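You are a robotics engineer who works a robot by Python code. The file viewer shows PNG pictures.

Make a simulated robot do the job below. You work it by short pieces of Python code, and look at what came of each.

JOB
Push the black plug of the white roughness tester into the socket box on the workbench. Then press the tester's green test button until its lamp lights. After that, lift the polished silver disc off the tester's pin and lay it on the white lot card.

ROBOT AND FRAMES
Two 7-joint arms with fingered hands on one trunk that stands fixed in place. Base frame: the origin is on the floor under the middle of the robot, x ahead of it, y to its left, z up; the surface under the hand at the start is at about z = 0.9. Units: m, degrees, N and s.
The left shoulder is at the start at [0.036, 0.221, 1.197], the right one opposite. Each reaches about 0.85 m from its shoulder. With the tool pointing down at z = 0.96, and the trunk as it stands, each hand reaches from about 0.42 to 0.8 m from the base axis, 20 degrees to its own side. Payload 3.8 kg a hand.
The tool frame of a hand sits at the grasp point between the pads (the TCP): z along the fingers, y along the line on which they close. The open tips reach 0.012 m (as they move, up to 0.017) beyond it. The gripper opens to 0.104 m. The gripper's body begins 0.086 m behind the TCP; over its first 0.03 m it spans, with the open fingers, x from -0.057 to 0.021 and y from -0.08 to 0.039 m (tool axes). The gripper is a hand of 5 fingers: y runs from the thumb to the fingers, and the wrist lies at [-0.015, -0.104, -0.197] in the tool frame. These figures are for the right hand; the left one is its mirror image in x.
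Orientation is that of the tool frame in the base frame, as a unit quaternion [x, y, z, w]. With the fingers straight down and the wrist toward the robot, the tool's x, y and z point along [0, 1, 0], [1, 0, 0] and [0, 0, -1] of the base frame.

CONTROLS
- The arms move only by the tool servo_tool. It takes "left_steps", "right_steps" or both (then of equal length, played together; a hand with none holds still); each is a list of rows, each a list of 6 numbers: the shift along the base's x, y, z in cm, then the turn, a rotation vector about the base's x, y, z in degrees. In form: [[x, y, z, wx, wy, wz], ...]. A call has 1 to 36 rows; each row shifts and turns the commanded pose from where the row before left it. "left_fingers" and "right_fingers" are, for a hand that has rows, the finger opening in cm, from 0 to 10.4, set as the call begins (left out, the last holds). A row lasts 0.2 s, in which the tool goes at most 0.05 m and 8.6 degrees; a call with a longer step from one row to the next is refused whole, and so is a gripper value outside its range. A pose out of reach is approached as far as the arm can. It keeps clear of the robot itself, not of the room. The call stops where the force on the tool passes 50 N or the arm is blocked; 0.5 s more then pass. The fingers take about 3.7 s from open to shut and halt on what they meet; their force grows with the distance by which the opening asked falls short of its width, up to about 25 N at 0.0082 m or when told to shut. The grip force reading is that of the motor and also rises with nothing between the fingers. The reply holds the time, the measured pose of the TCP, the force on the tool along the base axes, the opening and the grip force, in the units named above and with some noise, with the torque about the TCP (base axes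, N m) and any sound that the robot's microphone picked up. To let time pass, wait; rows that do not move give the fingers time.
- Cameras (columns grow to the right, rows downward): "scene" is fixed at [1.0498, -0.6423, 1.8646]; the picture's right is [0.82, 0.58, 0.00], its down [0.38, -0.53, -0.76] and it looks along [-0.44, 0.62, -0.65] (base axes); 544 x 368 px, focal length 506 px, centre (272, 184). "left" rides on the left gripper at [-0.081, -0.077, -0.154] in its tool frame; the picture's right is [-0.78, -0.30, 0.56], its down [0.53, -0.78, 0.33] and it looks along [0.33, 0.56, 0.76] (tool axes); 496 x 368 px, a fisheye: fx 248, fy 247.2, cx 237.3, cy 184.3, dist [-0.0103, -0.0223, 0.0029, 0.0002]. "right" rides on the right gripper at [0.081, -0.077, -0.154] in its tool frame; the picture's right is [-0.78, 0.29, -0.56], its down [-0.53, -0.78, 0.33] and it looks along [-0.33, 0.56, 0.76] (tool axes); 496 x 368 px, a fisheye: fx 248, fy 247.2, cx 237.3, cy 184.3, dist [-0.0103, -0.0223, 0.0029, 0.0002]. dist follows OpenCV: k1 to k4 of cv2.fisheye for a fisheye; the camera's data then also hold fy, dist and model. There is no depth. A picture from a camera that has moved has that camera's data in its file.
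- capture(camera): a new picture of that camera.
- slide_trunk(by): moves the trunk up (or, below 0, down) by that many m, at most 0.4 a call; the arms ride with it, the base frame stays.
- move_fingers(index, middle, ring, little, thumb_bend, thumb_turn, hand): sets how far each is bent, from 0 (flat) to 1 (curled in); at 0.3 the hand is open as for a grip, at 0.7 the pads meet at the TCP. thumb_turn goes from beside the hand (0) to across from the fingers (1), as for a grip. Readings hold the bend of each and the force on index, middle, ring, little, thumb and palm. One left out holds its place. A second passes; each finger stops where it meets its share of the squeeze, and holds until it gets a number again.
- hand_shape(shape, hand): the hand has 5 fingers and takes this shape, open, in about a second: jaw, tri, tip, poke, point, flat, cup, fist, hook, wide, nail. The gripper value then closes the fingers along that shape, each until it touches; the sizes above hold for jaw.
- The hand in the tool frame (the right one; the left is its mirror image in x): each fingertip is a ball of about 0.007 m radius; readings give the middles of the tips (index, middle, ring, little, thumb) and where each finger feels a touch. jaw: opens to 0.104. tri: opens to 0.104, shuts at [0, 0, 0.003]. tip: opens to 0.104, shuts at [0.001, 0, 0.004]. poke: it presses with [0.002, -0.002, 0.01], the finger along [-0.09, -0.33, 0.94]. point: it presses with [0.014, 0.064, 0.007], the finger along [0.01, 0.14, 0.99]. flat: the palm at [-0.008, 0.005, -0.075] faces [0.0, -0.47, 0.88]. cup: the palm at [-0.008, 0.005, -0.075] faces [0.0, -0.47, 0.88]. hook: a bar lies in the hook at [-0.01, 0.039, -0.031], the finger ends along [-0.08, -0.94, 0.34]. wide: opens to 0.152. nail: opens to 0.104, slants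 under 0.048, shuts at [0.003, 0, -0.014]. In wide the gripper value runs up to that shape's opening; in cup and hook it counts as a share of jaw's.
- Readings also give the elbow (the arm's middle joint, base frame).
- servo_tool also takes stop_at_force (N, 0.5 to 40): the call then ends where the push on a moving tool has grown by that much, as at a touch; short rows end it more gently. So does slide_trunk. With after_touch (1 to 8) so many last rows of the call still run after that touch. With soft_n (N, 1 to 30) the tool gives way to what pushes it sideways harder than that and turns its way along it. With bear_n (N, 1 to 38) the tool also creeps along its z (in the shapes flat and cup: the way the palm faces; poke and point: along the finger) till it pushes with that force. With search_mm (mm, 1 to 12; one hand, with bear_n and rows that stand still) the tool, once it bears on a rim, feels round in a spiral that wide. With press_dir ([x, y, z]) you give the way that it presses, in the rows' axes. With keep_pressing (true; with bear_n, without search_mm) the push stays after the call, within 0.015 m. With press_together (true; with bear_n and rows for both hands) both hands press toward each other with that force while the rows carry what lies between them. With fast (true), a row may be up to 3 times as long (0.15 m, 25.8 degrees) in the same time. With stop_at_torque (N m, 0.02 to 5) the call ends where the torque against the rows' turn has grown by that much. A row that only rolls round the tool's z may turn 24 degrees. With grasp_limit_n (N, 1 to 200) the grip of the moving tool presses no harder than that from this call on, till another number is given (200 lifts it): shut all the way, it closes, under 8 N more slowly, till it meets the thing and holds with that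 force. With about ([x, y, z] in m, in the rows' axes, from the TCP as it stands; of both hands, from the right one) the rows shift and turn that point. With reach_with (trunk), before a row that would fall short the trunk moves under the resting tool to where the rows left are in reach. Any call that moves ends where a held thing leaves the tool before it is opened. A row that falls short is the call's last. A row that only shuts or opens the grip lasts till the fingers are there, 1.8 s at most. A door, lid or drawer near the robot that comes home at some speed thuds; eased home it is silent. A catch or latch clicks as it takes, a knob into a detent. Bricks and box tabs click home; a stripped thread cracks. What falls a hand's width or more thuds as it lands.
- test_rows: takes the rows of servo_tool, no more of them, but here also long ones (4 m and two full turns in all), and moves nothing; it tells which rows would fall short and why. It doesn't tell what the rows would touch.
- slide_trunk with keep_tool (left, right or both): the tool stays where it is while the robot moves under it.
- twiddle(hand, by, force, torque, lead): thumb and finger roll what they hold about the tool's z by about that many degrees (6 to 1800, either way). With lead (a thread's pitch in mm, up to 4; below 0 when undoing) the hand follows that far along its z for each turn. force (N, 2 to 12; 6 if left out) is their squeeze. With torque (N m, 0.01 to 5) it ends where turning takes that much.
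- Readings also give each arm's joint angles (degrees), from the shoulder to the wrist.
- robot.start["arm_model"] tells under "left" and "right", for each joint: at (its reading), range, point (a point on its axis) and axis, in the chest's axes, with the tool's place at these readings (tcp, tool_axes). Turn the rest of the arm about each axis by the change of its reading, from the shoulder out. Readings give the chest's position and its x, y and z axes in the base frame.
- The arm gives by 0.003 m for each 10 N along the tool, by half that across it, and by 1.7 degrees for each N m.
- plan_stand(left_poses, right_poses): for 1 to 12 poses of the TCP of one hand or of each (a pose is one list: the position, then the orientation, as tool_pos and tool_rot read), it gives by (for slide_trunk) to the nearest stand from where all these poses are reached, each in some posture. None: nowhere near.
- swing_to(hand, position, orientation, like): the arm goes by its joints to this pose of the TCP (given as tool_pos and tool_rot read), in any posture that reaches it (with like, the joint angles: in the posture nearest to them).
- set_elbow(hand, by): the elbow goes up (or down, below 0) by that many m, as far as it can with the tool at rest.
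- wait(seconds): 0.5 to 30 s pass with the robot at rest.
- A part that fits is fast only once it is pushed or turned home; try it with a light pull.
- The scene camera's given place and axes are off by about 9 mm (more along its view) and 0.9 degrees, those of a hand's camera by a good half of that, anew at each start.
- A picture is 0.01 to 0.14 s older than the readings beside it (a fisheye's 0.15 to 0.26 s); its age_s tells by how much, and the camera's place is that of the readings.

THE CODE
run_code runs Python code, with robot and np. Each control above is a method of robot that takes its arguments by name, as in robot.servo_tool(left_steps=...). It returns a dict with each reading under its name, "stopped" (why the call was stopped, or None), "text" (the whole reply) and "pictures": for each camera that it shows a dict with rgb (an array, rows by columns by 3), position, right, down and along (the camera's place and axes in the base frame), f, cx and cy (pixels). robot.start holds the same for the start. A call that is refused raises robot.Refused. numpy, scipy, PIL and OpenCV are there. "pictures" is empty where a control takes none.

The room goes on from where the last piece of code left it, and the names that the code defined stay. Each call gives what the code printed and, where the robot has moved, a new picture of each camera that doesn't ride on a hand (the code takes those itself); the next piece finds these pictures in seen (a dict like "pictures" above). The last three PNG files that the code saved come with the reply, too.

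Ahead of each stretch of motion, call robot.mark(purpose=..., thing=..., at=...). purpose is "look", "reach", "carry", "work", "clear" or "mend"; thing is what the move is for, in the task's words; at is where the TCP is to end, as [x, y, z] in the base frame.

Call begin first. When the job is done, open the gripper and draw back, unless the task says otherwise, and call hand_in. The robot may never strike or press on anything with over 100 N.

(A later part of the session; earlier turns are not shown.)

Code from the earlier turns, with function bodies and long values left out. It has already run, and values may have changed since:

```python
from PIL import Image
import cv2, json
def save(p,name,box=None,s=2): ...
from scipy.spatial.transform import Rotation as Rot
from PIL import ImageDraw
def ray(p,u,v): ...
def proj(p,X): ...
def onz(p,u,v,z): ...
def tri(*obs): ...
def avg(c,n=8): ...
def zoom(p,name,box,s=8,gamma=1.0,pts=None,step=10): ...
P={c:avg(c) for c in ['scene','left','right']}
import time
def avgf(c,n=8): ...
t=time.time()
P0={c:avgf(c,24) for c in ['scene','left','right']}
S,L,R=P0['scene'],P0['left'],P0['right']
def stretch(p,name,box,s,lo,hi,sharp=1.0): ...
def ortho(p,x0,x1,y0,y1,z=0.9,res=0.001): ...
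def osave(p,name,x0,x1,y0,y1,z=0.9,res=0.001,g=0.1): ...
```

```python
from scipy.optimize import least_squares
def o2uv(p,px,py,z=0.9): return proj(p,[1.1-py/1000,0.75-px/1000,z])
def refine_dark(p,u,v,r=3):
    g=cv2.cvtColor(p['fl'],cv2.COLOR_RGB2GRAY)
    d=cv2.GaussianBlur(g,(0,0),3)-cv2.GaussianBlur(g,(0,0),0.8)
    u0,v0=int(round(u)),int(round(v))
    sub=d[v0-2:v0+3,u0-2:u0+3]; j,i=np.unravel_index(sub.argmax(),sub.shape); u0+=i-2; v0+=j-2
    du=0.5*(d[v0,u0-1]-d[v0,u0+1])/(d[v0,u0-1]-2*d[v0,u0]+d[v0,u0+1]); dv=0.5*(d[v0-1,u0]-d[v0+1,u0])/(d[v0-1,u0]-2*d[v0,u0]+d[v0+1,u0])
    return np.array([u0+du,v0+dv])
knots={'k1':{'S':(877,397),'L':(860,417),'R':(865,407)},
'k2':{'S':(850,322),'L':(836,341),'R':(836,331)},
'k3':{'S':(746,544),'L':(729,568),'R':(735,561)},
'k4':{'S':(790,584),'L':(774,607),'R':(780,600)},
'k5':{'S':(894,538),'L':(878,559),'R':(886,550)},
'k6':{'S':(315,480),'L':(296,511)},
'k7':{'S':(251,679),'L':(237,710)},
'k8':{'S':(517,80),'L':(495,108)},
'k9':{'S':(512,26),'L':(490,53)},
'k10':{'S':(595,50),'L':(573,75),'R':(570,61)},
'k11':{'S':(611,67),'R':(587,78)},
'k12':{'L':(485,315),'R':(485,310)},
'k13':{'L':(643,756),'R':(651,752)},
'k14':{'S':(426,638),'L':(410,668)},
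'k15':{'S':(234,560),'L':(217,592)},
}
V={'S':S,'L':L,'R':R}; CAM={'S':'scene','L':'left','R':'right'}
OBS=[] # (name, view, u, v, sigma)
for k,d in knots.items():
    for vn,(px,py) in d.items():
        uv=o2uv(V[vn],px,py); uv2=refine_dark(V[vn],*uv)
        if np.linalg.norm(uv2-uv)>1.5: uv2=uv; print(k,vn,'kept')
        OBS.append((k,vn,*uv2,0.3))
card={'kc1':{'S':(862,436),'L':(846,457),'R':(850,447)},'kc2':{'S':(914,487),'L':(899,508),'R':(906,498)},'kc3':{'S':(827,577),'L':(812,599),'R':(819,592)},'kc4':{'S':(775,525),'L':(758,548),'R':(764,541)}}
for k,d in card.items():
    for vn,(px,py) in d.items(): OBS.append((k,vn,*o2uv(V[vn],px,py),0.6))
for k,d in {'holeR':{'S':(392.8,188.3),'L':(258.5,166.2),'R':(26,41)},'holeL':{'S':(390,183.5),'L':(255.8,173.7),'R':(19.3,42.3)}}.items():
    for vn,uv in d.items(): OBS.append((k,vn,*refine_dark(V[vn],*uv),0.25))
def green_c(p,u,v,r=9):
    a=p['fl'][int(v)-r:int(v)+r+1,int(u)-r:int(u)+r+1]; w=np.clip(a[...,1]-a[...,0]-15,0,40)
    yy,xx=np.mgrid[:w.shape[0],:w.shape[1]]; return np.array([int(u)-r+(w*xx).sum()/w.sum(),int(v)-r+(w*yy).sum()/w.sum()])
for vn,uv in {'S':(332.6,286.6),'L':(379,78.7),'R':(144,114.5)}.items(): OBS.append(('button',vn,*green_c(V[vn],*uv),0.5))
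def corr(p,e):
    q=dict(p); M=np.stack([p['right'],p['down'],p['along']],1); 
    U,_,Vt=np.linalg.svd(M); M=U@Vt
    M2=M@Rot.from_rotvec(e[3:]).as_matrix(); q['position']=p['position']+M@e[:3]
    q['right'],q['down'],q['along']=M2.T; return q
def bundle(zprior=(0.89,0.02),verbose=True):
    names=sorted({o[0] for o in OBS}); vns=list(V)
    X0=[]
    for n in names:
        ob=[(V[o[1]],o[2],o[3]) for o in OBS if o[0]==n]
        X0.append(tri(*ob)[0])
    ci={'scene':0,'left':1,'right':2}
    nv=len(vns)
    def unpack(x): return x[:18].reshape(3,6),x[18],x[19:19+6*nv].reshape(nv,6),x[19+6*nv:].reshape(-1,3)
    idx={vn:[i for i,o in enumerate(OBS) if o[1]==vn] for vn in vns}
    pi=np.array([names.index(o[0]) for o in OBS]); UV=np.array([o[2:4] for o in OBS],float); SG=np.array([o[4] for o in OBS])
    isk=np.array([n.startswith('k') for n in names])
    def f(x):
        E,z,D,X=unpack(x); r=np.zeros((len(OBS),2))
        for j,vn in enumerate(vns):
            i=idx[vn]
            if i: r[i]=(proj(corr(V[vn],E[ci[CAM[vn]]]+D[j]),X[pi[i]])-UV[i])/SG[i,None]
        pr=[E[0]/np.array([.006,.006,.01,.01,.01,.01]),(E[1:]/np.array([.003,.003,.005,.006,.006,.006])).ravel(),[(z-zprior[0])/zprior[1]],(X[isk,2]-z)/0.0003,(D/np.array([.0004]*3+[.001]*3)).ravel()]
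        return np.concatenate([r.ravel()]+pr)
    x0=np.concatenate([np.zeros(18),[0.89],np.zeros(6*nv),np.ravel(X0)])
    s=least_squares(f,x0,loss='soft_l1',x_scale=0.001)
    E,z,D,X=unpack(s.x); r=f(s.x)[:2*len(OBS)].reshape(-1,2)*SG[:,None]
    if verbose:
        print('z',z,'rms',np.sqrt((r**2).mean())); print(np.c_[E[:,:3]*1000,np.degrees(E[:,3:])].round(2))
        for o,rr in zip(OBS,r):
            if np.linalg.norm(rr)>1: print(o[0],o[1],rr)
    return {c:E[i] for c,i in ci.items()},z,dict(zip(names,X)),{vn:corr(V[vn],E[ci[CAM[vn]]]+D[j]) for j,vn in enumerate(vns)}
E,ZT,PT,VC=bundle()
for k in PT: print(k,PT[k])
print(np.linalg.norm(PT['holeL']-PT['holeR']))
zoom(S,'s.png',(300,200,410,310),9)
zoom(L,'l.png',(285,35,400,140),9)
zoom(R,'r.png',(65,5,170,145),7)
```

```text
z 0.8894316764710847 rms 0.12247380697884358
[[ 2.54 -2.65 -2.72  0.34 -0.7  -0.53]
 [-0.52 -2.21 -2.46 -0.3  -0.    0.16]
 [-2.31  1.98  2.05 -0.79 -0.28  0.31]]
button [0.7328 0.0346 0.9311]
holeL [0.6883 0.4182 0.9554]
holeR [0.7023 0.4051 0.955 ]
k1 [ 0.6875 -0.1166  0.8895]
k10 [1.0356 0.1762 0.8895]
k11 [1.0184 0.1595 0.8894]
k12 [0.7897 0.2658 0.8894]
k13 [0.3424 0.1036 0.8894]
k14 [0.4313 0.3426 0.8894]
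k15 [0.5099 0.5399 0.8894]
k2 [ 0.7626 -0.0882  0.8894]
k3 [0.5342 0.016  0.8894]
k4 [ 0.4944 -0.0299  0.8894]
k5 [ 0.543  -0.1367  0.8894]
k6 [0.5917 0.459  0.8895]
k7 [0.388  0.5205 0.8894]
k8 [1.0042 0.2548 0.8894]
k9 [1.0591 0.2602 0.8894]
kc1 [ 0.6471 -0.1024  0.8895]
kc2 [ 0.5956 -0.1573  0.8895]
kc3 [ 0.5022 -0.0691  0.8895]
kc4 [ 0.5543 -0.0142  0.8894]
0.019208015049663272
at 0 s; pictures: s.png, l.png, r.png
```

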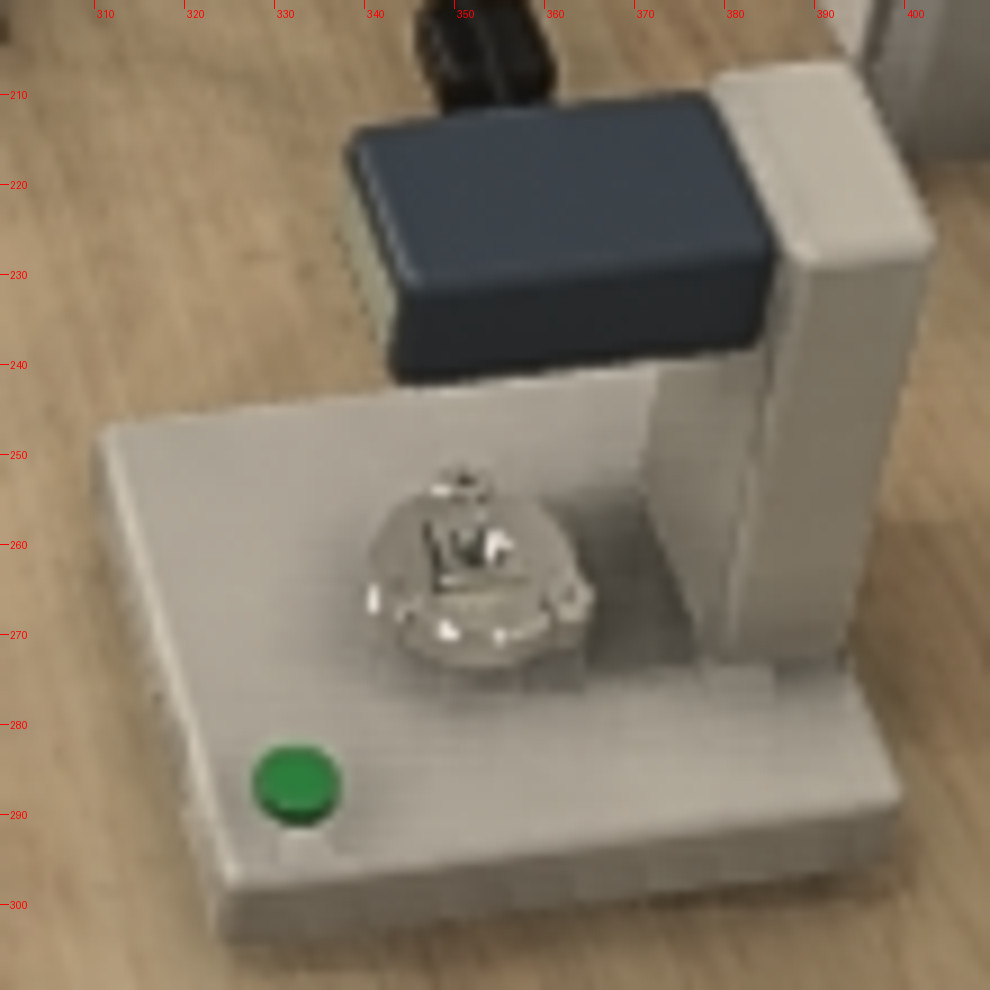

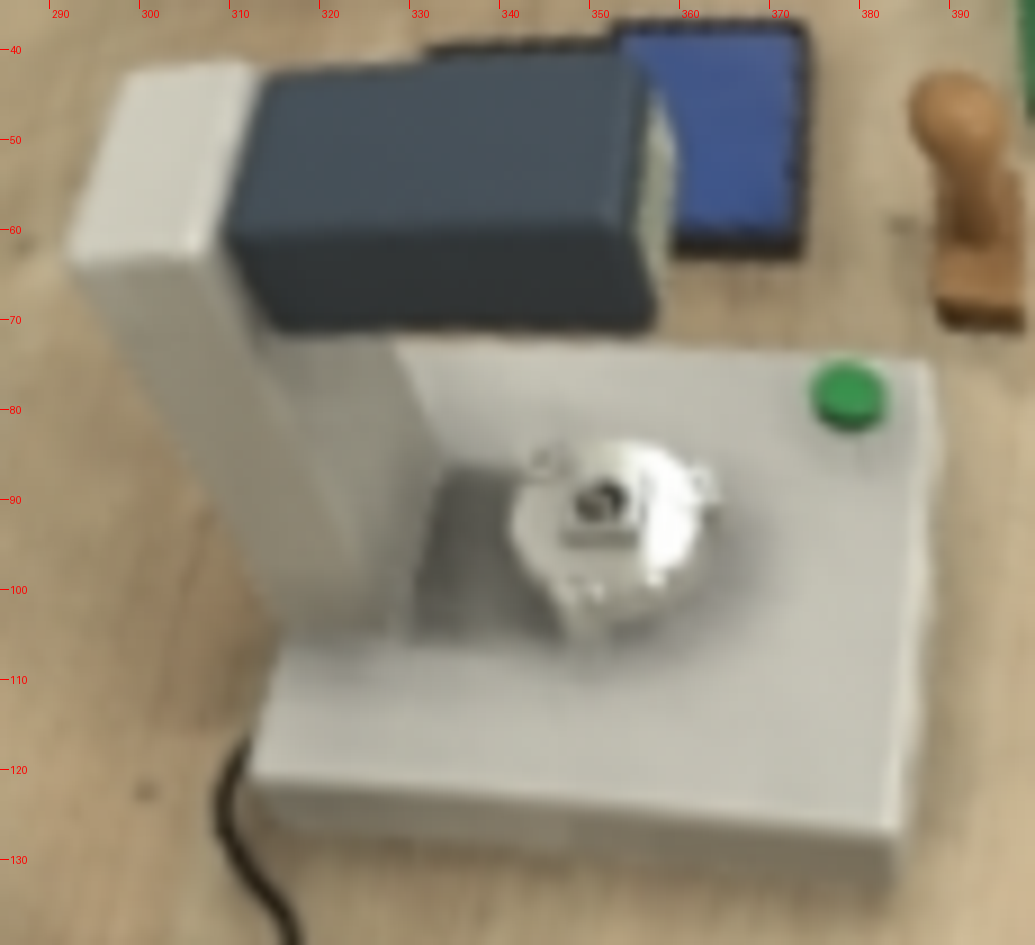

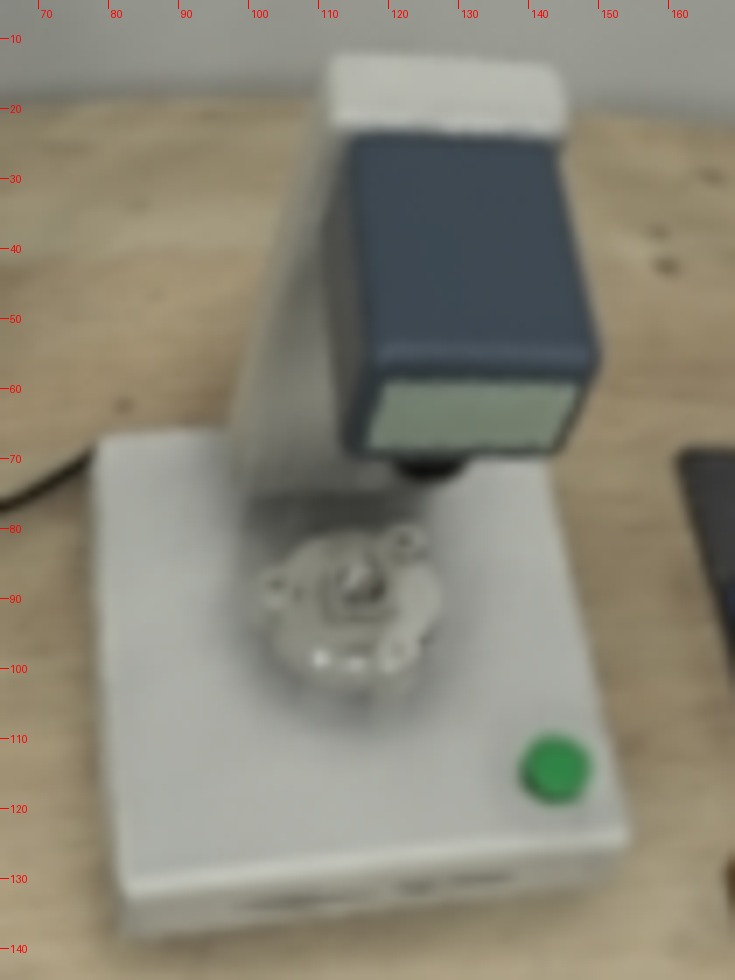

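```python
TH=np.radians(43.5)
RB=Rot.from_rotvec([0,0,TH]).as_matrix()
def B(X): return np.asarray(X)@RB   # base->bench
def Wd(X): return np.asarray(X)@RB.T
def T(n,**k):
    X,r=tri(*[(VC[v],*uv) for v,uv in k.items()]); print(n,X,'bench',B(X),r); return X
T('plateTR',S=(400.3,184.7),L=(252.7,146),R=(38.6,24.5))
T('plateTL',S=(388.7,166),L=(240,179.3))
T('plateBL',S=(384.7,187.5),L=(259,192.3),R=(9.5,56.7))
T('plateBR',L=(270.3,161),R=(37.2,51))
T('boxTR',S=(406.8,185.8),L=(250,135),R=(47.5,18.5))
T('boxTL',S=(391,157),L=(231,187))
T('base FL',S=(311,247.5),L=(384,127),R=(82.5,131.5))
T('base FR',S=(325,297.5),L=(387.7,74.5),R=(154,124))
T('base BL',L=(312.3,121),R=(78,67))
T('head FL top',S=(338.5,214.5),L=(353.5,59.5),R=(117.5,55.5))
T('head FR top',S=(345,231.5),L=(354,41.5),R=(149.5,55))
T('head FR bot',S=(343.5,242),R=(144.5,69))
T('head FL bot',L=(357,71),R=(114,69.5))
T('col BL top',S=(394,206.5),L=(292,63.5),R=(112,12.5))
T('col FR top',S=(388.7,228.5),L=(312.5,42),R=(145,23.5))
T('pin',S=(352.3,259.5),L=(351.2,90),R=(115.8,87.5))
T('lug1',S=(351,253),L=(349.5,100),R=(104,88))
T('lug2',S=(362.8,266),L=(345.3,86),R=(122.5,82))
T('lug3',S=(343,266.5),L=(362,88.5),R=(121.5,97.5))
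T('loop end',S=(348,190),L=(301.3,194.5),R=(4.5,85.5))
T('plug ctr',S=(353.5,205.5),L=(309,172),R=(25.5,84))
T('plug near top L',S=(347,201),L=(311.7,179.5),R=(18.5,87.5))
T('plug near top R',S=(350.3,209),L=(315,164.5),R=(31.5,84.3))
T('plug far top L',S=(357.3,199),L=(300,177.5),R=(19.5,77.5))
T('plug far top R',S=(361,207.5),L=(304,163))
T('plug near bot L',L=(314.5,182),R=(18.5,92.5))
T('plug near bot R',L=(318.5,167.5),R=(31.8,90))
T('cord',L=(317.3,142),R=(55,78))
for n,(u,v) in {'wall1':(470,230),'edge1':(207,330),'edge2':(195,150)}.items(): print(n,B(onz(VC['S'],u,v,ZT)))
for k in PT: 
    if k[:2] in('kc','ho','bu'): print(k,B(PT[k]))
print(B([0.036,0.221,1.197]),B([0.036,-0.221,1.197]))
```

```text
plateTR [0.7276 0.3849 0.9963] bench [ 0.7927 -0.2217  0.9963] [1.3 0.4 1.6]
plateTL [0.6683 0.4406 0.9967] bench [ 0.7881 -0.1404  0.9967] [2.5 2.5]
plateBL [0.6667 0.4429 0.9134] bench [ 0.7885 -0.1377  0.9134] [0.6 0.9 0.6]
plateBR [0.7247 0.3832 0.9147] bench [ 0.7895 -0.2209  0.9147] [0.2 0.2]
boxTR [0.7479 0.3757 1.0076] bench [ 0.8011 -0.2423  1.0076] [0.1 0.5 0.5]
boxTL [0.6596 0.4646 1.0073] bench [ 0.7983 -0.117   1.0073] [0.2 0.2]
base FL [0.6229 0.115  0.922 ] bench [ 0.531  -0.3454  0.922 ] [0.6 1.1 1.2]
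base FR [0.7325 0.0041 0.923 ] bench [ 0.5342 -0.5012  0.923 ] [0.8 0.7 1. ]
base BL [0.7443 0.2407 0.9251] bench [ 0.7056 -0.3377  0.9251] [0.1 0.1]
head FL top [0.6897 0.1118 1.0776] bench [ 0.5772 -0.3937  1.0776] [0.8 0.7 1.4]
head FR top [0.7297 0.0742 1.0783] bench [ 0.5804 -0.4485  1.0783] [1.9 1.3 1.6]
head FR bot [0.7292 0.0713 1.0466] bench [ 0.578  -0.4502  1.0466] [0.3 0.3]
head FL bot [0.6901 0.1117 1.0451] bench [ 0.5775 -0.394   1.0451] [0.4 0.4]
col BL top [0.7795 0.2071 1.0782] bench [ 0.708  -0.3863  1.0782] [0.6 1.1 0.7]
col FR top [0.8013 0.137  1.0781] bench [ 0.6755 -0.4522  1.0781] [0.4 0.6 0.9]
pin [0.7362 0.1192 0.9487] bench [ 0.6161 -0.4203  0.9487] [0.5 0.1 0.4]
lug1 [0.721  0.1395 0.9433] bench [ 0.619  -0.3951  0.9433] [0.5 1.7 1.4]
lug2 [0.7635 0.1204 0.942 ] bench [ 0.6367 -0.4382  0.942 ] [0.5 1.1 0.6]
lug3 [0.7269 0.0939 0.9423] bench [ 0.5919 -0.4323  0.9423] [1.7 0.2 1.7]
loop end [0.5943 0.352  0.931 ] bench [ 0.6734 -0.1538  0.931 ] [0.2 0.4 0.2]
plug ctr [0.634  0.3139 0.9213] bench [ 0.676  -0.2087  0.9213] [0.4 0.8 1. ]
plug near top L [0.613  0.3163 0.9263] bench [ 0.6624 -0.1925  0.9263] [1.1 0.5 0.8]
plug near top R [0.6373 0.2925 0.9283] bench [ 0.6636 -0.2265  0.9283] [2.  1.3 0.8]
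plug far top L [0.6324 0.3372 0.9282] bench [ 0.6908 -0.1907  0.9282] [0.2 0.5 0.5]
plug far top R [0.6574 0.3127 0.928 ] bench [ 0.6921 -0.2257  0.928 ] [0.1 0.1]
plug near bot L [0.6105 0.3153 0.9137] bench [ 0.6599 -0.1915  0.9137] [0. 0.]
plug near bot R [0.635  0.2908 0.9137] bench [ 0.6608 -0.2262  0.9137] [0.3 0.3]
cord [0.6857 0.2608 0.9252] bench [ 0.6769 -0.2828  0.9252] [0.2 0.2]
wall1 [ 0.975  -0.3112  0.8894]
edge1 [ 0.2618 -0.5296  0.8894]
edge2 [0.2459 0.1497 0.8894]
button [ 0.5554 -0.4794  0.9311]
holeL [ 0.7871 -0.1704  0.9554]
holeR [ 0.7882 -0.1896  0.955 ]
kc1 [ 0.3989 -0.5197  0.8895]
kc2 [ 0.3238 -0.524   0.8895]
kc3 [ 0.3167 -0.3958  0.8895]
kc4 [ 0.3922 -0.3918  0.8894]
[0.1782 0.1355 1.197 ] [-0.126  -0.1851  1.197 ]
at 0 s; pictures: none, as the robot has not moved
```

```python
pc=np.array([0.676,-0.2087])
for nm,offs in {'along u':[(-.0095,0),(.0095,0)],'along w':[(0,-.0095),(0,.0095)]}.items():
    for o in offs: print(nm,o,[proj(VC['R'],Wd([*(pc+o),z])).round(1) for z in (ZT,ZT+0.019)],proj(VC['L'],Wd([*(pc+o),ZT])).round(1))
stretch(R,'r.png',(10,82,40,104),32,50,150,1.5)
AM=robot.start['arm_model']
def fk(hand,q,st=None,all_=False):
    m=AM[hand]; st=st or robot.start
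    pts=np.array(m['point'],float); ax=np.array(m['axis'],float); tcp=np.array(m['tcp'],float); Rt=np.array(m['tool_axes'],float).T
    for i in range(7):
        Rr=Rot.from_rotvec(ax[i]/np.linalg.norm(ax[i])*np.radians(q[i]-m['at'][i])).as_matrix(); o=pts[i].copy()
        pts[i+1:]=(pts[i+1:]-o)@Rr.T+o; ax[i+1:]=ax[i+1:]@Rr.T; tcp=Rr@(tcp-o)+o; Rt=Rr@Rt
    C=np.array(st['chest axes']).T; c=np.array(st['chest position'])
    if all_: return C@tcp+c,C@Rt,pts@C.T+c
    return C@tcp+c,C@Rt
print(fk('left',robot.start['left_joint angles'],all_=True))
def RT(y,z):
    z=np.array(z,float);z/=np.linalg.norm(z);y=np.array(y,float);y-=z*(y@z);y/=np.linalg.norm(y)
    return RB@np.stack([np.cross(y,z),y,z],1)
def pose(pb,Rm): return list(map(float,Wd(pb)))+list(map(float,Rot.from_matrix(Rm).as_quat()))
for a in (0,15,25):
    s,c=np.sin(np.radians(a)),np.cos(np.radians(a))
    g=pose([0.676,-0.209,0.92],RT([1,0,0],[0,s,-c])); i=pose([0.778,-0.18,0.955],RT([0,1,0],[c,0,-s]))
    print(a,robot.plan_stand(left_poses=[g])['text'],'|',robot.plan_stand(left_poses=[g,i])['text'])
i=pose([0.778,-0.18,0.955],RT([0,0,-1],[1,0,0]))
print(robot.plan_stand(left_poses=[i])['text'])
i=pose([0.778,-0.18,0.955],RT([0,-1,0],[1,0,-.3]))
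print(robot.plan_stand(right_poses=[i])['text'])
```

```text
along u (-0.0095, 0) [array([26.4, 95.8]), array([25.6, 90.5])] [317.2 178.1]
along u (0.0095, 0) [array([27.3, 89.4]), array([26.6, 84.1])] [309.9 176.6]
along w (0, -0.0095) [array([30.4, 92. ]), array([29.7, 86.7])] [314.7 173.6]
along w (0, 0.0095) [array([23.4, 93.1]), array([22.5, 87.9])] [312.3 181.1]
(array([0.4428, 0.3552, 1.2503]), array([[ 0.0004,  1.    ,  0.0005],
       [ 1.    , -0.0004, -0.0009],
       [-0.0009,  0.0005, -1.    ]]), array([[0.0356, 0.1525, 1.1969],
       [0.0356, 0.2215, 1.197 ],
       [0.0707, 0.3012, 1.187 ],
       [0.1703, 0.4822, 1.1871],
       [0.2351, 0.4631, 1.2727],
       [0.3382, 0.3704, 1.4475],
       [0.3713, 0.3704, 1.4036]]))
0 by: -0.1 | by: -0.2
15 by: -0.2 | by: -0.2
25 by: -0.2 | by: -0.2
by: -0.1
by: None
at 0 s; pictures: scene, r.png
```

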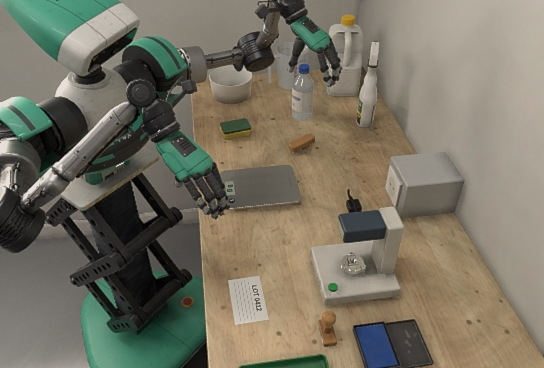

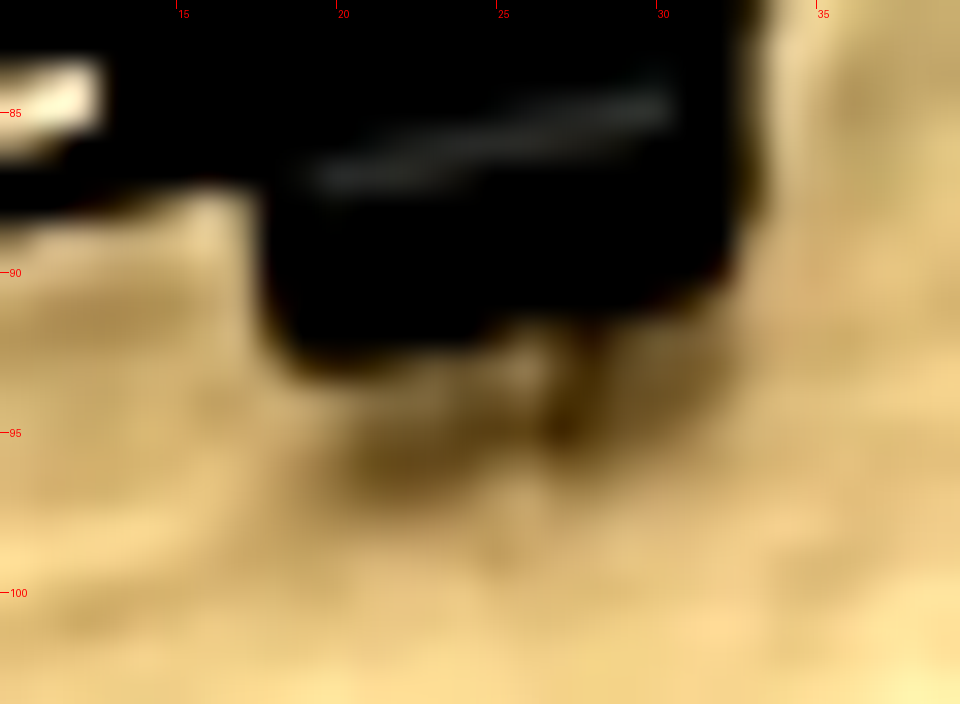

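```python
zoom(S,'s.png',(0,0,280,368),3,0.6,step=20)
zoom(S,'s2.png',(180,0,420,170),4,0.8,step=20)
zoom(R,'r.png',(0,250,200,368),5,0.6,step=20)
for n,(u,v) in {'water':(303,114),'bowl':(232,92),'jug':(345,88),'spray':(366,121),'sponge':(236,131),'brush':(302,147),'beaker':(288,80),'scale BR':(300,203),'scale BL':(291,169),'stamp':(328,335)}.items():
    X=onz(VC['S'],u,v,ZT); print(n,X,B(X))
```

```text
water [0.2408 0.6625 0.8894] [0.6307 0.3148 0.8894]
bowl [-0.0618  0.633   0.8894] [0.3909 0.5017 0.8894]
jug [0.2704 0.9105 0.8894] [0.8229 0.4743 0.8894]
spray [0.4438 0.7539 0.8894] [0.8409 0.2414 0.8894]
sponge [0.1146 0.4399 0.8894] [0.3859 0.2402 0.8894]
brush [0.347  0.4949 0.8894] [0.5924 0.1201 0.8894]
beaker [0.0578 0.8336 0.8894] [0.6158 0.5649 0.8894]
scale BR [0.491  0.2662 0.8894] [ 0.5394 -0.1449  0.8894]
scale BL [0.3827 0.3792 0.8894] [0.5386 0.0116 0.8894]
stamp [ 0.7794 -0.0565  0.8894] [ 0.5264 -0.5775  0.8894]
at 0 s; pictures: s.png, s2.png, r.png
```

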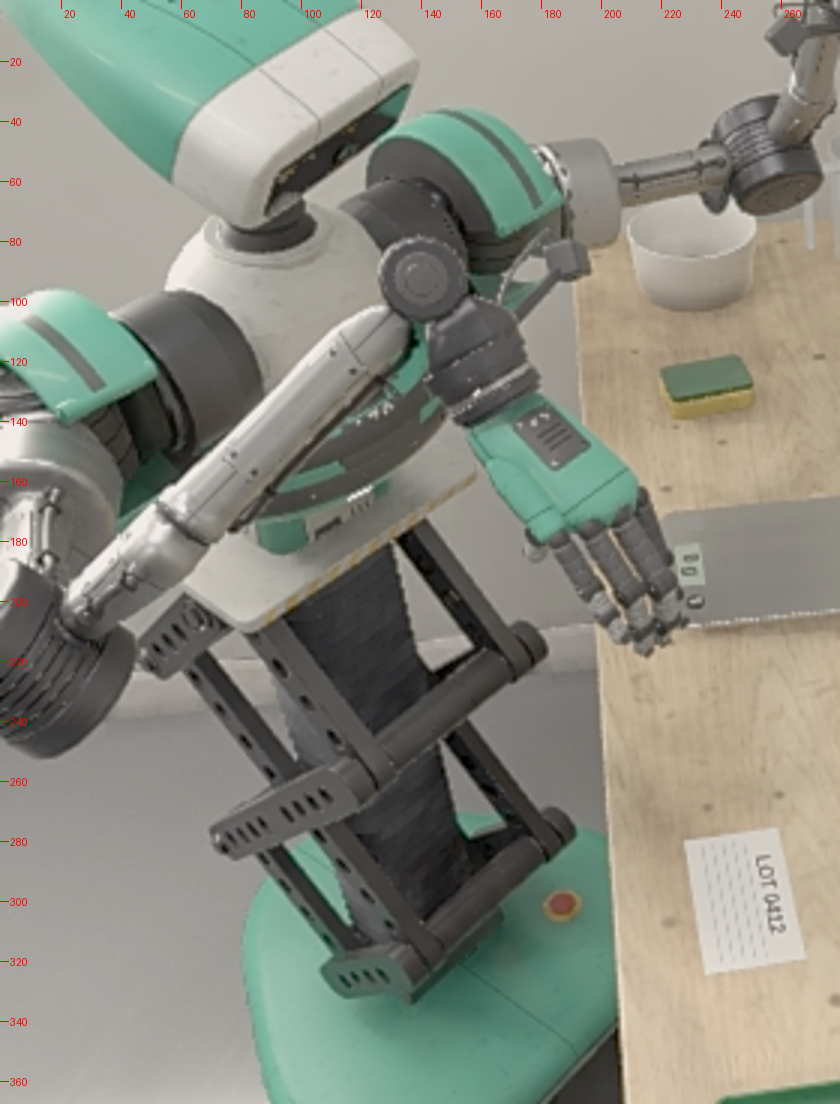

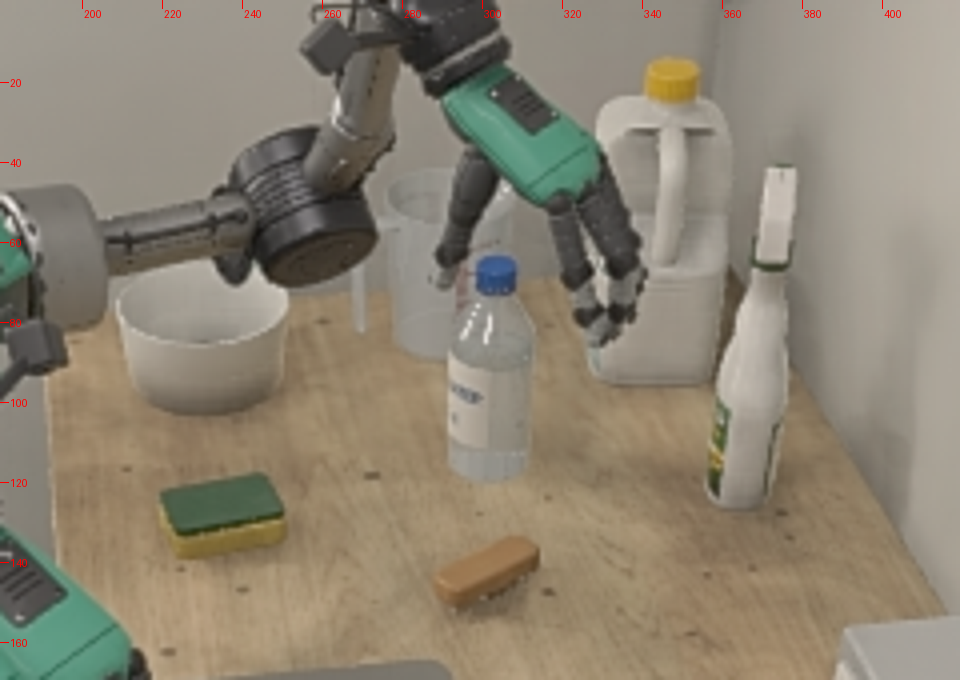

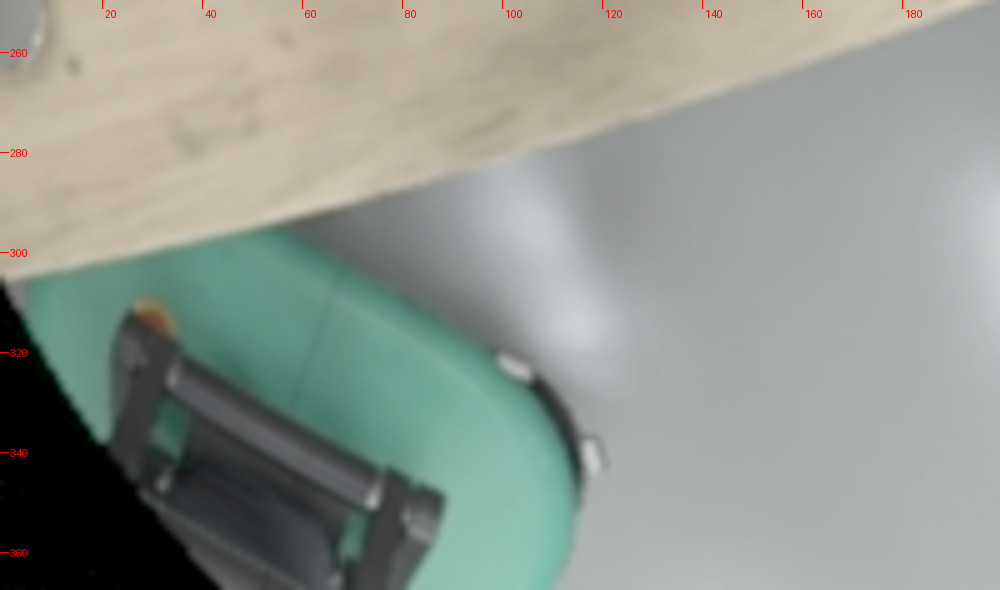

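```python
ST=robot.start
def rod(a,t):
    K=np.array([[0,-a[2],a[1]],[a[2],0,-a[0]],[-a[1],a[0],0]]); return np.eye(3)+np.sin(t)*K+(1-np.cos(t))*K@K
def fk(hand,q,st=None,all_=False):
    m=AM[hand]; st=st or ST
    pts=np.array(m['point'],float); ax=np.array(m['axis'],float); ax/=np.linalg.norm(ax,axis=1)[:,None]; tcp=np.array(m['tcp'],float); Rt=np.array(m['tool_axes'],float).T
    for i in range(7):
        Rr=rod(ax[i],np.radians(q[i]-m['at'][i])); o=pts[i].copy()
        pts[i+1:]=(pts[i+1:]-o)@Rr.T+o; ax[i+1:]=ax[i+1:]@Rr.T; tcp=Rr@(tcp-o)+o; Rt=Rr@Rt
    C=np.array(st['chest axes']).T; c=np.array(st['chest position'])
    if all_: return C@tcp+c,C@Rt,pts@C.T+c
    return C@tcp+c,C@Rt
def ik(hand,p,Rm,q0,st=None,reg=0.0002):
    rg=np.array(AM[hand]['range'])
    q0=np.clip(q0,rg[:,0]+1,rg[:,1]-1)
    def f(q):
        pp,RR=fk(hand,q,st); return np.r_[(pp-p)*100,Rot.from_matrix(RR@Rm.T).as_rotvec()*20,(q-q0)*reg]
    s=least_squares(f,q0,bounds=(rg[:,0],rg[:,1]),max_nfev=60); return s.x,np.linalg.norm(s.fun[:6])
def cur(hand,st=None):
    st=st or ST
    return np.array(st[hand+'_tool_pos']),Rot.from_quat(st[hand+'_tool_rot']).as_matrix()
def rows_between(p0,R0,p1,R1,n=None,ds=0.03,da=6):
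    rv=Rot.from_matrix(R1@R0.T).as_rotvec(degrees=True); d=np.array(p1)-p0
    n=n or max(1,int(np.ceil(max(np.linalg.norm(d)/ds,np.linalg.norm(rv)/da))))
    return [list(map(float,np.r_[d*100/n,rv/n]))]*n
rng=np.random.default_rng(0)
for dz in (-0.15,-0.2,-0.25):
  st={'chest axes':ST['chest axes'],'chest position':np.array(ST['chest position'])+[0,0,dz]}
  for a in (10,20):
    s,c=np.sin(np.radians(a)),np.cos(np.radians(a))
    q=np.array(ST['left_joint angles'])
    for nm,pb,Rm in [('pre',[0.676,-0.22,1.0],RT([1,0,0],[0,s,-c])),('g',[0.676,-0.209,0.927],RT([1,0,0],[0,s,-c])),('pi',[0.72,-0.18,0.97],RT([0,1,0],[c,0,-s])),('i',[0.772,-0.18,0.957],RT([0,1,0],[c,0,-s]))]:
        q,e=ik('left',Wd(pb),Rm,q,st); pts=fk('left',q,st,True)[2]
        print(dz,a,nm,q.round(0),round(e,2),'elb',B(pts[3]).round(3),'j6',B(pts[5]).round(3))
a=15;s,c=np.sin(np.radians(a)),np.cos(np.radians(a))
rows=rows_between(*cur('left'),Wd([0.665,-0.215,1.21]),RT([1,0,0],[0,s,-c]))
print(robot.test_rows(left_steps=rows)['text'])
```

```text
-0.15 10 pre [  94.   28.  -57.   61.   31. -108.   52.] 0.0 elb [0.453 0.033 1.055] j6 [ 0.571 -0.239  1.197]
-0.15 10 g [  84.   33.  -57.   70.   32. -105.   58.] 0.0 elb [0.46  0.061 1.013] j6 [ 0.571 -0.228  1.124]
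-0.15 10 pi [  64.   19.  -44.   68.  -40. -113.  160.] 0.0 elb [0.414 0.018 0.917] j6 [ 0.523 -0.284  0.989]
-0.15 10 i [  68.   16.  -43.   52.  -39. -103.  165.] 0.0 elb [ 0.414 -0.     0.937] j6 [ 0.575 -0.284  0.976]
-0.15 20 pre [  98.   22.  -63.   51.   29. -110.   46.] 0.0 elb [0.439 0.004 1.072] j6 [ 0.571 -0.273  1.191]
-0.15 20 g [  88.   28.  -63.   61.   29. -108.   52.] 0.0 elb [0.452 0.031 1.028] j6 [ 0.571 -0.262  1.118]
-0.15 20 pi [  64.   15.  -34.   68.  -42. -113.  149.] 0.0 elb [0.404 0.001 0.917] j6 [ 0.529 -0.284  1.023]
-0.15 20 i [  69.   13.  -33.   52.  -41. -103.  154.] 0.0 elb [ 0.408 -0.014  0.941] j6 [ 0.581 -0.284  1.01 ]
-0.2 10 pre [ 101.   25.  -58.   54.   32. -109.   49.] 0.0 elb [0.445 0.02  1.039] j6 [ 0.571 -0.239  1.197]
-0.2 10 g [  90.   32.  -58.   67.   33. -108.   55.] 0.0 elb [0.459 0.051 0.991] j6 [ 0.571 -0.228  1.124]
-0.2 10 pi [  66.   17.  -38.   69.  -46. -112.  152.] 0.0 elb [0.413 0.005 0.878] j6 [ 0.523 -0.284  0.989]
-0.2 10 i [  70.   15.  -37.   54.  -44. -103.  158.] 0.0 elb [ 0.414 -0.008  0.898] j6 [ 0.575 -0.284  0.976]
-0.2 20 pre [ 105.   18.  -66.   42.   32. -109.   42.] 0.0 elb [ 0.426 -0.009  1.058] j6 [ 0.571 -0.273  1.191]
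-0.2 20 g [  95.   26.  -66.   57.   32. -109.   50.] 0.0 elb [0.449 0.024 1.01 ] j6 [ 0.571 -0.262  1.118]
-0.2 20 pi [  69.   15.  -36.   68.  -40. -115.  145.] 0.0 elb [ 0.415 -0.004  0.894] j6 [ 0.529 -0.284  1.023]
-0.2 20 i [  74.   14.  -35.   52.  -39. -105.  150.] 0.0 elb [ 0.416 -0.016  0.916] j6 [ 0.581 -0.284  1.01 ]
-0.25 10 pre [ 109.   20.  -61.   43.   34. -108.   44.] 0.0 elb [0.427 0.005 1.029] j6 [ 0.571 -0.239  1.197]
-0.25 10 g [  99.   30.  -61.   61.   36. -109.   52.] 0.0 elb [0.455 0.042 0.977] j6 [ 0.571 -0.228  1.124]
-0.25 10 pi [  73.   19.  -42.   69.  -40. -114.  149.] 0.0 elb [0.426 0.003 0.862] j6 [ 0.523 -0.284  0.989]
-0.25 10 i [  77.   17.  -41.   54.  -39. -105.  154.] 0.0 elb [ 0.424 -0.009  0.878] j6 [ 0.575 -0.284  0.976]
-0.25 20 pre [ 113.   10.  -66.   26.   30. -106.   35.] 0.0 elb [ 0.394 -0.036  1.048] j6 [ 0.571 -0.273  1.191]
-0.25 20 g [ 101.   23.  -65.   51.   31. -111.   45.] 0.0 elb [0.44  0.01  0.987] j6 [ 0.571 -0.262  1.118]
-0.25 20 pi [  75.   14.  -34.   66.  -42. -115.  140.] 0.0 elb [ 0.417 -0.016  0.869] j6 [ 0.529 -0.284  1.023]
-0.25 20 i [  79.   12.  -32.   51.  -41. -105.  145.] 0.0 elb [ 0.416 -0.026  0.89 ] j6 [ 0.581 -0.284  1.01 ]
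every row is in reach
left fingertips at the last pose, as now bent (base frame): [[0.676, 0.338, 1.206], [0.665, 0.35, 1.21], [0.655, 0.362, 1.218], [0.646, 0.367, 1.24], [0.588, 0.261, 1.209]]
at 0 s; pictures: scene
```

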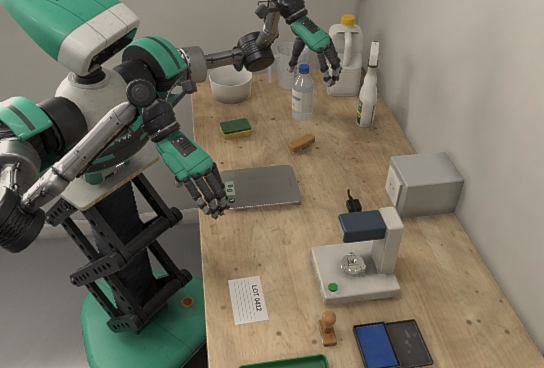

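```python
def ik_el(hand,p,Rm,q0,ez,st=None):
    rg=np.array(AM[hand]['range'])+np.array([-20,20])
    def f(q):
        pp,RR,pts=fk(hand,q,st,True); return np.r_[(pp-p)*100,Rot.from_matrix(RR@Rm.T).as_rotvec()*20,(pts[3,2]-ez)*3]
    s=least_squares(f,np.clip(q0,rg[:,0]+1,rg[:,1]-1),bounds=(rg[:,0],rg[:,1]),max_nfev=80); return s.x,np.linalg.norm(s.fun[:6])
for dz in (0,-0.05,-0.1,-0.15):
  st={'chest axes':ST['chest axes'],'chest position':np.array(ST['chest position'])+[0,0,dz]}
  for a in (15,):
    s,c=np.sin(np.radians(a)),np.cos(np.radians(a))
    for nm,pb,Rm,q in [('g',[0.676,-0.209,0.927],RT([1,0,0],[0,s,-c]),[84,33,-57,70,32,-105,58]),('pi',[0.735,-0.18,0.96],RT([0,1,0],[c,0,-s]),[68,16,-43,52,-39,-103,165]),('i',[0.772,-0.18,0.957],RT([0,1,0],[c,0,-s]),[68,16,-43,52,-39,-103,165])]:
      for ez in (0.98,1.03,1.08):
        q,e=ik_el('left',Wd(pb),Rm,q,ez,st); pts=fk('left',q,st,True)[2]
        print(dz,a,nm,q.round(0),round(e,2),'elb',B(pts[3]).round(3),'j6',B(pts[5]).round(3))
a=15;s,c=np.sin(np.radians(a)),np.cos(np.radians(a))
def path_rows(start,wps,n=None,**k):
    rows=[];p,Rm=start
    for p1,R1 in wps: rows+=rows_between(p,Rm,p1,R1,n,**k);p,Rm=p1,R1
    return rows
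Rg=RT([1,0,0],[0,s,-c]);Ri=RT([0,1,0],[c,0,-s])
rows=path_rows(cur('left'),[(Wd([0.676,-0.209,0.927]),Rg),(Wd([0.676,-0.209,0.98]),Rg),(Wd([0.735,-0.18,0.97]),Ri),(Wd([0.772,-0.18,0.957]),Ri)],4)
print(robot.test_rows(left_steps=rows)['text'])
```

```text
0 15 g [ 52.  -0.  -0.  66. -35. -92.  31.] 0.01 elb [ 0.347 -0.027  1.02 ] j6 [ 0.571 -0.246  1.121]
0 15 g [ 54. -12.  17.  66. -53. -85.  23.] 0.0 elb [ 0.311 -0.065  1.03 ] j6 [ 0.571 -0.246  1.121]
0 15 g [ 65. -28.  49.  66. -80. -69.  16.] 0.0 elb [ 0.271 -0.117  1.08 ] j6 [ 0.571 -0.246  1.121]
0 15 pi [ 50.  -4.  -4.  48. -78. -88. 167.] 0.0 elb [ 0.326 -0.035  1.009] j6 [ 0.54  -0.284  0.997]
0 15 pi [  54.  -20.   32.   48. -114.  -73.  169.] 0.0 elb [ 0.284 -0.081  1.03 ] j6 [ 0.541 -0.284  0.997]
0 15 pi [  67.  -30.   71.   48. -152.  -63.  179.] 0.0 elb [ 0.269 -0.117  1.08 ] j6 [ 0.541 -0.284  0.997]
0 15 i [ 60.  -2.  -2.  30. -79. -83. 175.] 0.03 elb [ 0.354 -0.049  1.052] j6 [ 0.577 -0.284  0.994]
0 15 i [ 60.  -2.  -2.  30. -79. -83. 175.] 0.01 elb [ 0.354 -0.049  1.053] j6 [ 0.577 -0.284  0.994]
0 15 i [  68.  -17.   61.   30. -142.  -70.  180.] 0.0 elb [ 0.328 -0.088  1.08 ] j6 [ 0.578 -0.284  0.994]
-0.05 15 g [ 57.  -1.  -0.  68. -35. -97.  28.] 0.0 elb [ 0.355 -0.036  0.988] j6 [ 0.571 -0.246  1.121]
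-0.05 15 g [  65.   24.  -39.   68.    7. -103.   50.] 0.0 elb [0.429 0.037 1.03 ] j6 [ 0.571 -0.246  1.121]
-0.05 15 g [ 78.  32. -64.  68.  30. -99.  62.] 0.0 elb [0.454 0.059 1.08 ] j6 [ 0.571 -0.246  1.121]
-0.05 15 pi [  55.   11.  -33.   56.  -47. -102.  166.] 0.0 elb [0.379 0.002 0.98 ] j6 [ 0.541 -0.284  0.997]
-0.05 15 pi [  68.   22.  -66.   56.  -14. -110.  179.] 0.0 elb [0.422 0.021 1.03 ] j6 [ 0.541 -0.284  0.997]
-0.05 15 pi [  82.   24.  -93.   56.   13. -110.  191.] 0.0 elb [0.438 0.017 1.08 ] j6 [ 0.541 -0.284  0.997]
-0.05 15 i [ 58.  -2.  -4.  42. -76. -86. 165.] 0.0 elb [ 0.353 -0.043  0.994] j6 [ 0.578 -0.284  0.994]
-0.05 15 i [  68.   16.  -56.   42.  -24. -100.  176.] 0.0 elb [ 0.408 -0.005  1.03 ] j6 [ 0.578 -0.284  0.994]
-0.05 15 i [  82.   19.  -95.   42.   14. -101.  189.] 0.0 elb [ 0.427 -0.005  1.08 ] j6 [ 0.578 -0.284  0.994]
-0.1 15 g [  66.   16.  -25.   68.   -7. -107.   39.] 0.0 elb [0.415 0.007 0.98 ] j6 [ 0.571 -0.246  1.121]
-0.1 15 g [  77.   29.  -52.   68.   22. -105.   55.] 0.0 elb [0.45  0.046 1.03 ] j6 [ 0.571 -0.246  1.121]
-0.1 15 g [ 90.  34. -76.  68.  42. -99.  64.] 0.0 elb [0.462 0.062 1.08 ] j6 [ 0.571 -0.246  1.121]
-0.1 15 pi [  67.   22.  -56.   61.  -23. -112.  169.] 0.0 elb [0.422 0.023 0.98 ] j6 [ 0.541 -0.284  0.997]
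-0.1 15 pi [  80.   26.  -81.   61.    2. -114.  182.] 0.0 elb [0.443 0.028 1.03 ] j6 [ 0.541 -0.284  0.997]
-0.1 15 pi [  93.   26. -104.   61.   25. -112.  192.] 0.0 elb [0.448 0.021 1.077] j6 [ 0.541 -0.284  0.997]
-0.1 15 i [  67.   16.  -45.   49.  -33. -102.  167.] 0.0 elb [ 0.41  -0.001  0.98 ] j6 [ 0.578 -0.284  0.994]
-0.1 15 i [  80.   23.  -79.   49.    0. -106.  180.] 0.0 elb [0.435 0.01  1.03 ] j6 [ 0.578 -0.284  0.994]
-0.1 15 i [  94.   21. -110.   49.   30. -103.  191.] 0.0 elb [0.438 0.001 1.08 ] j6 [ 0.578 -0.284  0.994]
-0.15 15 g [  76.   23.  -39.   66.    9. -110.   45.] 0.0 elb [0.44  0.021 0.98 ] j6 [ 0.571 -0.246  1.121]
-0.15 15 g [  89.   32.  -65.   66.   34. -105.   57.] 0.0 elb [0.458 0.05  1.03 ] j6 [ 0.571 -0.246  1.121]
-0.15 15 g [102.  34. -89.  66.  54. -98.  65.] 0.0 elb [0.46  0.062 1.08 ] j6 [ 0.571 -0.246  1.121]
-0.15 15 pi [  79.   27.  -70.   64.   -7. -116.  172.] 0.0 elb [0.444 0.03  0.98 ] j6 [ 0.541 -0.284  0.997]
-0.15 15 pi [  92.   28.  -94.   64.   16. -115.  183.] 0.0 elb [0.452 0.031 1.03 ] j6 [ 0.541 -0.284  0.997]
-0.15 15 pi [ 103.   26. -113.   64.   35. -111.  192.] 0.0 elb [0.448 0.022 1.072] j6 [ 0.541 -0.284  0.997]
-0.15 15 i [  79.   23.  -66.   53.  -12. -108.  170.] 0.0 elb [0.436 0.013 0.98 ] j6 [ 0.578 -0.284  0.994]
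-0.15 15 i [  92.   25.  -95.   53.   16. -107.  182.] 0.0 elb [0.445 0.015 1.03 ] j6 [ 0.578 -0.284  0.994]
-0.15 15 i [ 105.   20. -125.   53.   44. -101.  192.] 0.0 elb [0.436 0.    1.08 ] j6 [ 0.578 -0.284  0.994]
left hand would fall short: row 16 (row 16: joint 7 at its end (1 is at the shoulder); short by 0.006 m and 0.0 degrees; another posture of the arm reaches the last pose; with reach_with the robot looks for a place from which the rows are in reach)
left fingertips at the last pose, as now bent (base frame): [[0.647, 0.446, 0.962], [0.644, 0.444, 0.945], [0.637, 0.439, 0.93], [0.623, 0.422, 0.92], [0.726, 0.359, 0.957]]
at 0 s; pictures: scene
```

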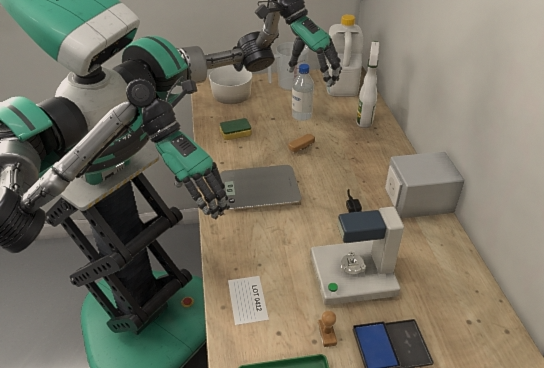

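```python
for a in (22,25,28):
    s,c=np.sin(np.radians(a)),np.cos(np.radians(a))
    Rg=RT([1,0,0],[0,s,-c]);Ri=RT([0,1,0],[c,0,-s])
    rows=path_rows(cur('left'),[(Wd([0.67,-0.2,1.0]),Rg),(Wd([0.676,-0.209,0.927]),Rg),(Wd([0.676,-0.2,0.97]),Rg),(Wd([0.735,-0.18,0.965]),Ri),(Wd([0.775,-0.18,0.959]),Ri),(Wd([0.795,-0.18,0.959]),Ri)],5)
    print(a,robot.test_rows(left_steps=rows)['text'][:400])
for nm,pb,Rm in [('btn',[0.555,-0.479,0.935],RT([1,0,0],[0.35,0,-1])),('btn2',[0.555,-0.479,0.935],RT([1,0,0],[0.7,0,-1])),('disc side',[0.612,-0.42,0.945],RT([0,-1,0],[1,0,-1])),('disc side60',[0.612,-0.42,0.945],RT([0.5,-.866,0],[.866,.5,-1])),('disc front',[0.612,-0.42,0.945],RT([1,0,0],[0.1,0,-1]))]:
    print(nm,robot.test_rows(right_steps=rows_between(*cur('right'),Wd(pb),Rm,8))['text'][:300])
for nm,pb,Rm in [('btn',[0.555,-0.479,0.935],RT([.5,-1,0],[0.15,-.3,-1])),('disc side',[0.612,-0.42,0.945],RT([0,-1,0],[0,-.1,-1])),('disc side2',[0.612,-0.42,0.945],RT([.7,.7,0],[.7,-.7,-1]))]:
    print('L',nm,robot.test_rows(left_steps=rows_between(*cur('left'),Wd(pb),Rm,8))['text'][:300])
```

```text
22 every row is in reach
left fingertips at the last pose, as now bent (base frame): [[0.664, 0.462, 0.964], [0.659, 0.459, 0.947], [0.651, 0.452, 0.933], [0.637, 0.434, 0.926], [0.742, 0.375, 0.959]]
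25 every row is in reach
left fingertips at the last pose, as now bent (base frame): [[0.664, 0.462, 0.963], [0.659, 0.458, 0.948], [0.65, 0.451, 0.934], [0.635, 0.433, 0.928], [0.742, 0.375, 0.959]]
28 every row is in reach
left fingertips at the last pose, as now bent (base frame): [[0.664, 0.462, 0.963], [0.659, 0.458, 0.948], [0.65, 0.451, 0.934], [0.634, 0.432, 0.93], [0.742, 0.375, 0.959]]
btn right hand would fall short: row 7, 8 (row 7: joint 7 at its end (1 is at the shoulder); short by 0.008 m and 1.0 degrees; another posture of the arm reaches the last pose; with reach_with the robot looks for a place from which the rows are in reach)
right fingertips at the last pose, as now bent (b
btn2 every row is in reach
right fingertips at the last pose, as now bent (base frame): [[0.764, 0.072, 0.967], [0.777, 0.061, 0.967], [0.787, 0.047, 0.97], [0.788, 0.027, 0.984], [0.698, 0.002, 0.901]]
disc side every row is in reach
right fingertips at the last pose, as now bent (base frame): [[0.778, 0.079, 0.949], [0.771, 0.07, 0.936], [0.76, 0.06, 0.927], [0.741, 0.045, 0.93], [0.694, 0.16, 0.945]]
disc side60 every row is in reach
right fingertips at the last pose, as now bent (base frame): [[0.791, 0.106, 0.949], [0.789, 0.095, 0.936], [0.784, 0.081, 0.927], [0.776, 0.058, 0.93], [0.677, 0.134, 0.945]]
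disc front right hand would fall short: row 7, 8 (row 7: joint 7 at its end (1 is at the shoulder); short by 0.031 m and 3.0 degrees; the last pose is in reach with the trunk moved by -0.15 m; with reach_with the robot looks for a place from which the rows are in reach)
right fingertips at the last pose, as no
L btn every row is in reach
left fingertips at the last pose, as now bent (base frame): [[0.783, 0.009, 0.951], [0.79, 0.025, 0.95], [0.795, 0.041, 0.954], [0.792, 0.058, 0.971], [0.68, 0.053, 0.915]]
L disc side left hand would fall short: row 8 (row 8: the arm is stretched; short by 0.004 m and 0.0 degrees; the last pose is in reach with the trunk moved by -0.15 m; with reach_with the robot looks for a place from which the rows are in reach)
left fingertips at the last pose, as now bent (base frame): [[0.7
L disc side2 every row is in reach
left fingertips at the last pose, as now bent (base frame): [[0.741, 0.174, 0.947], [0.729, 0.175, 0.934], [0.714, 0.177, 0.925], [0.69, 0.174, 0.928], [0.733, 0.057, 0.944]]
at 0 s; pictures: scene
```

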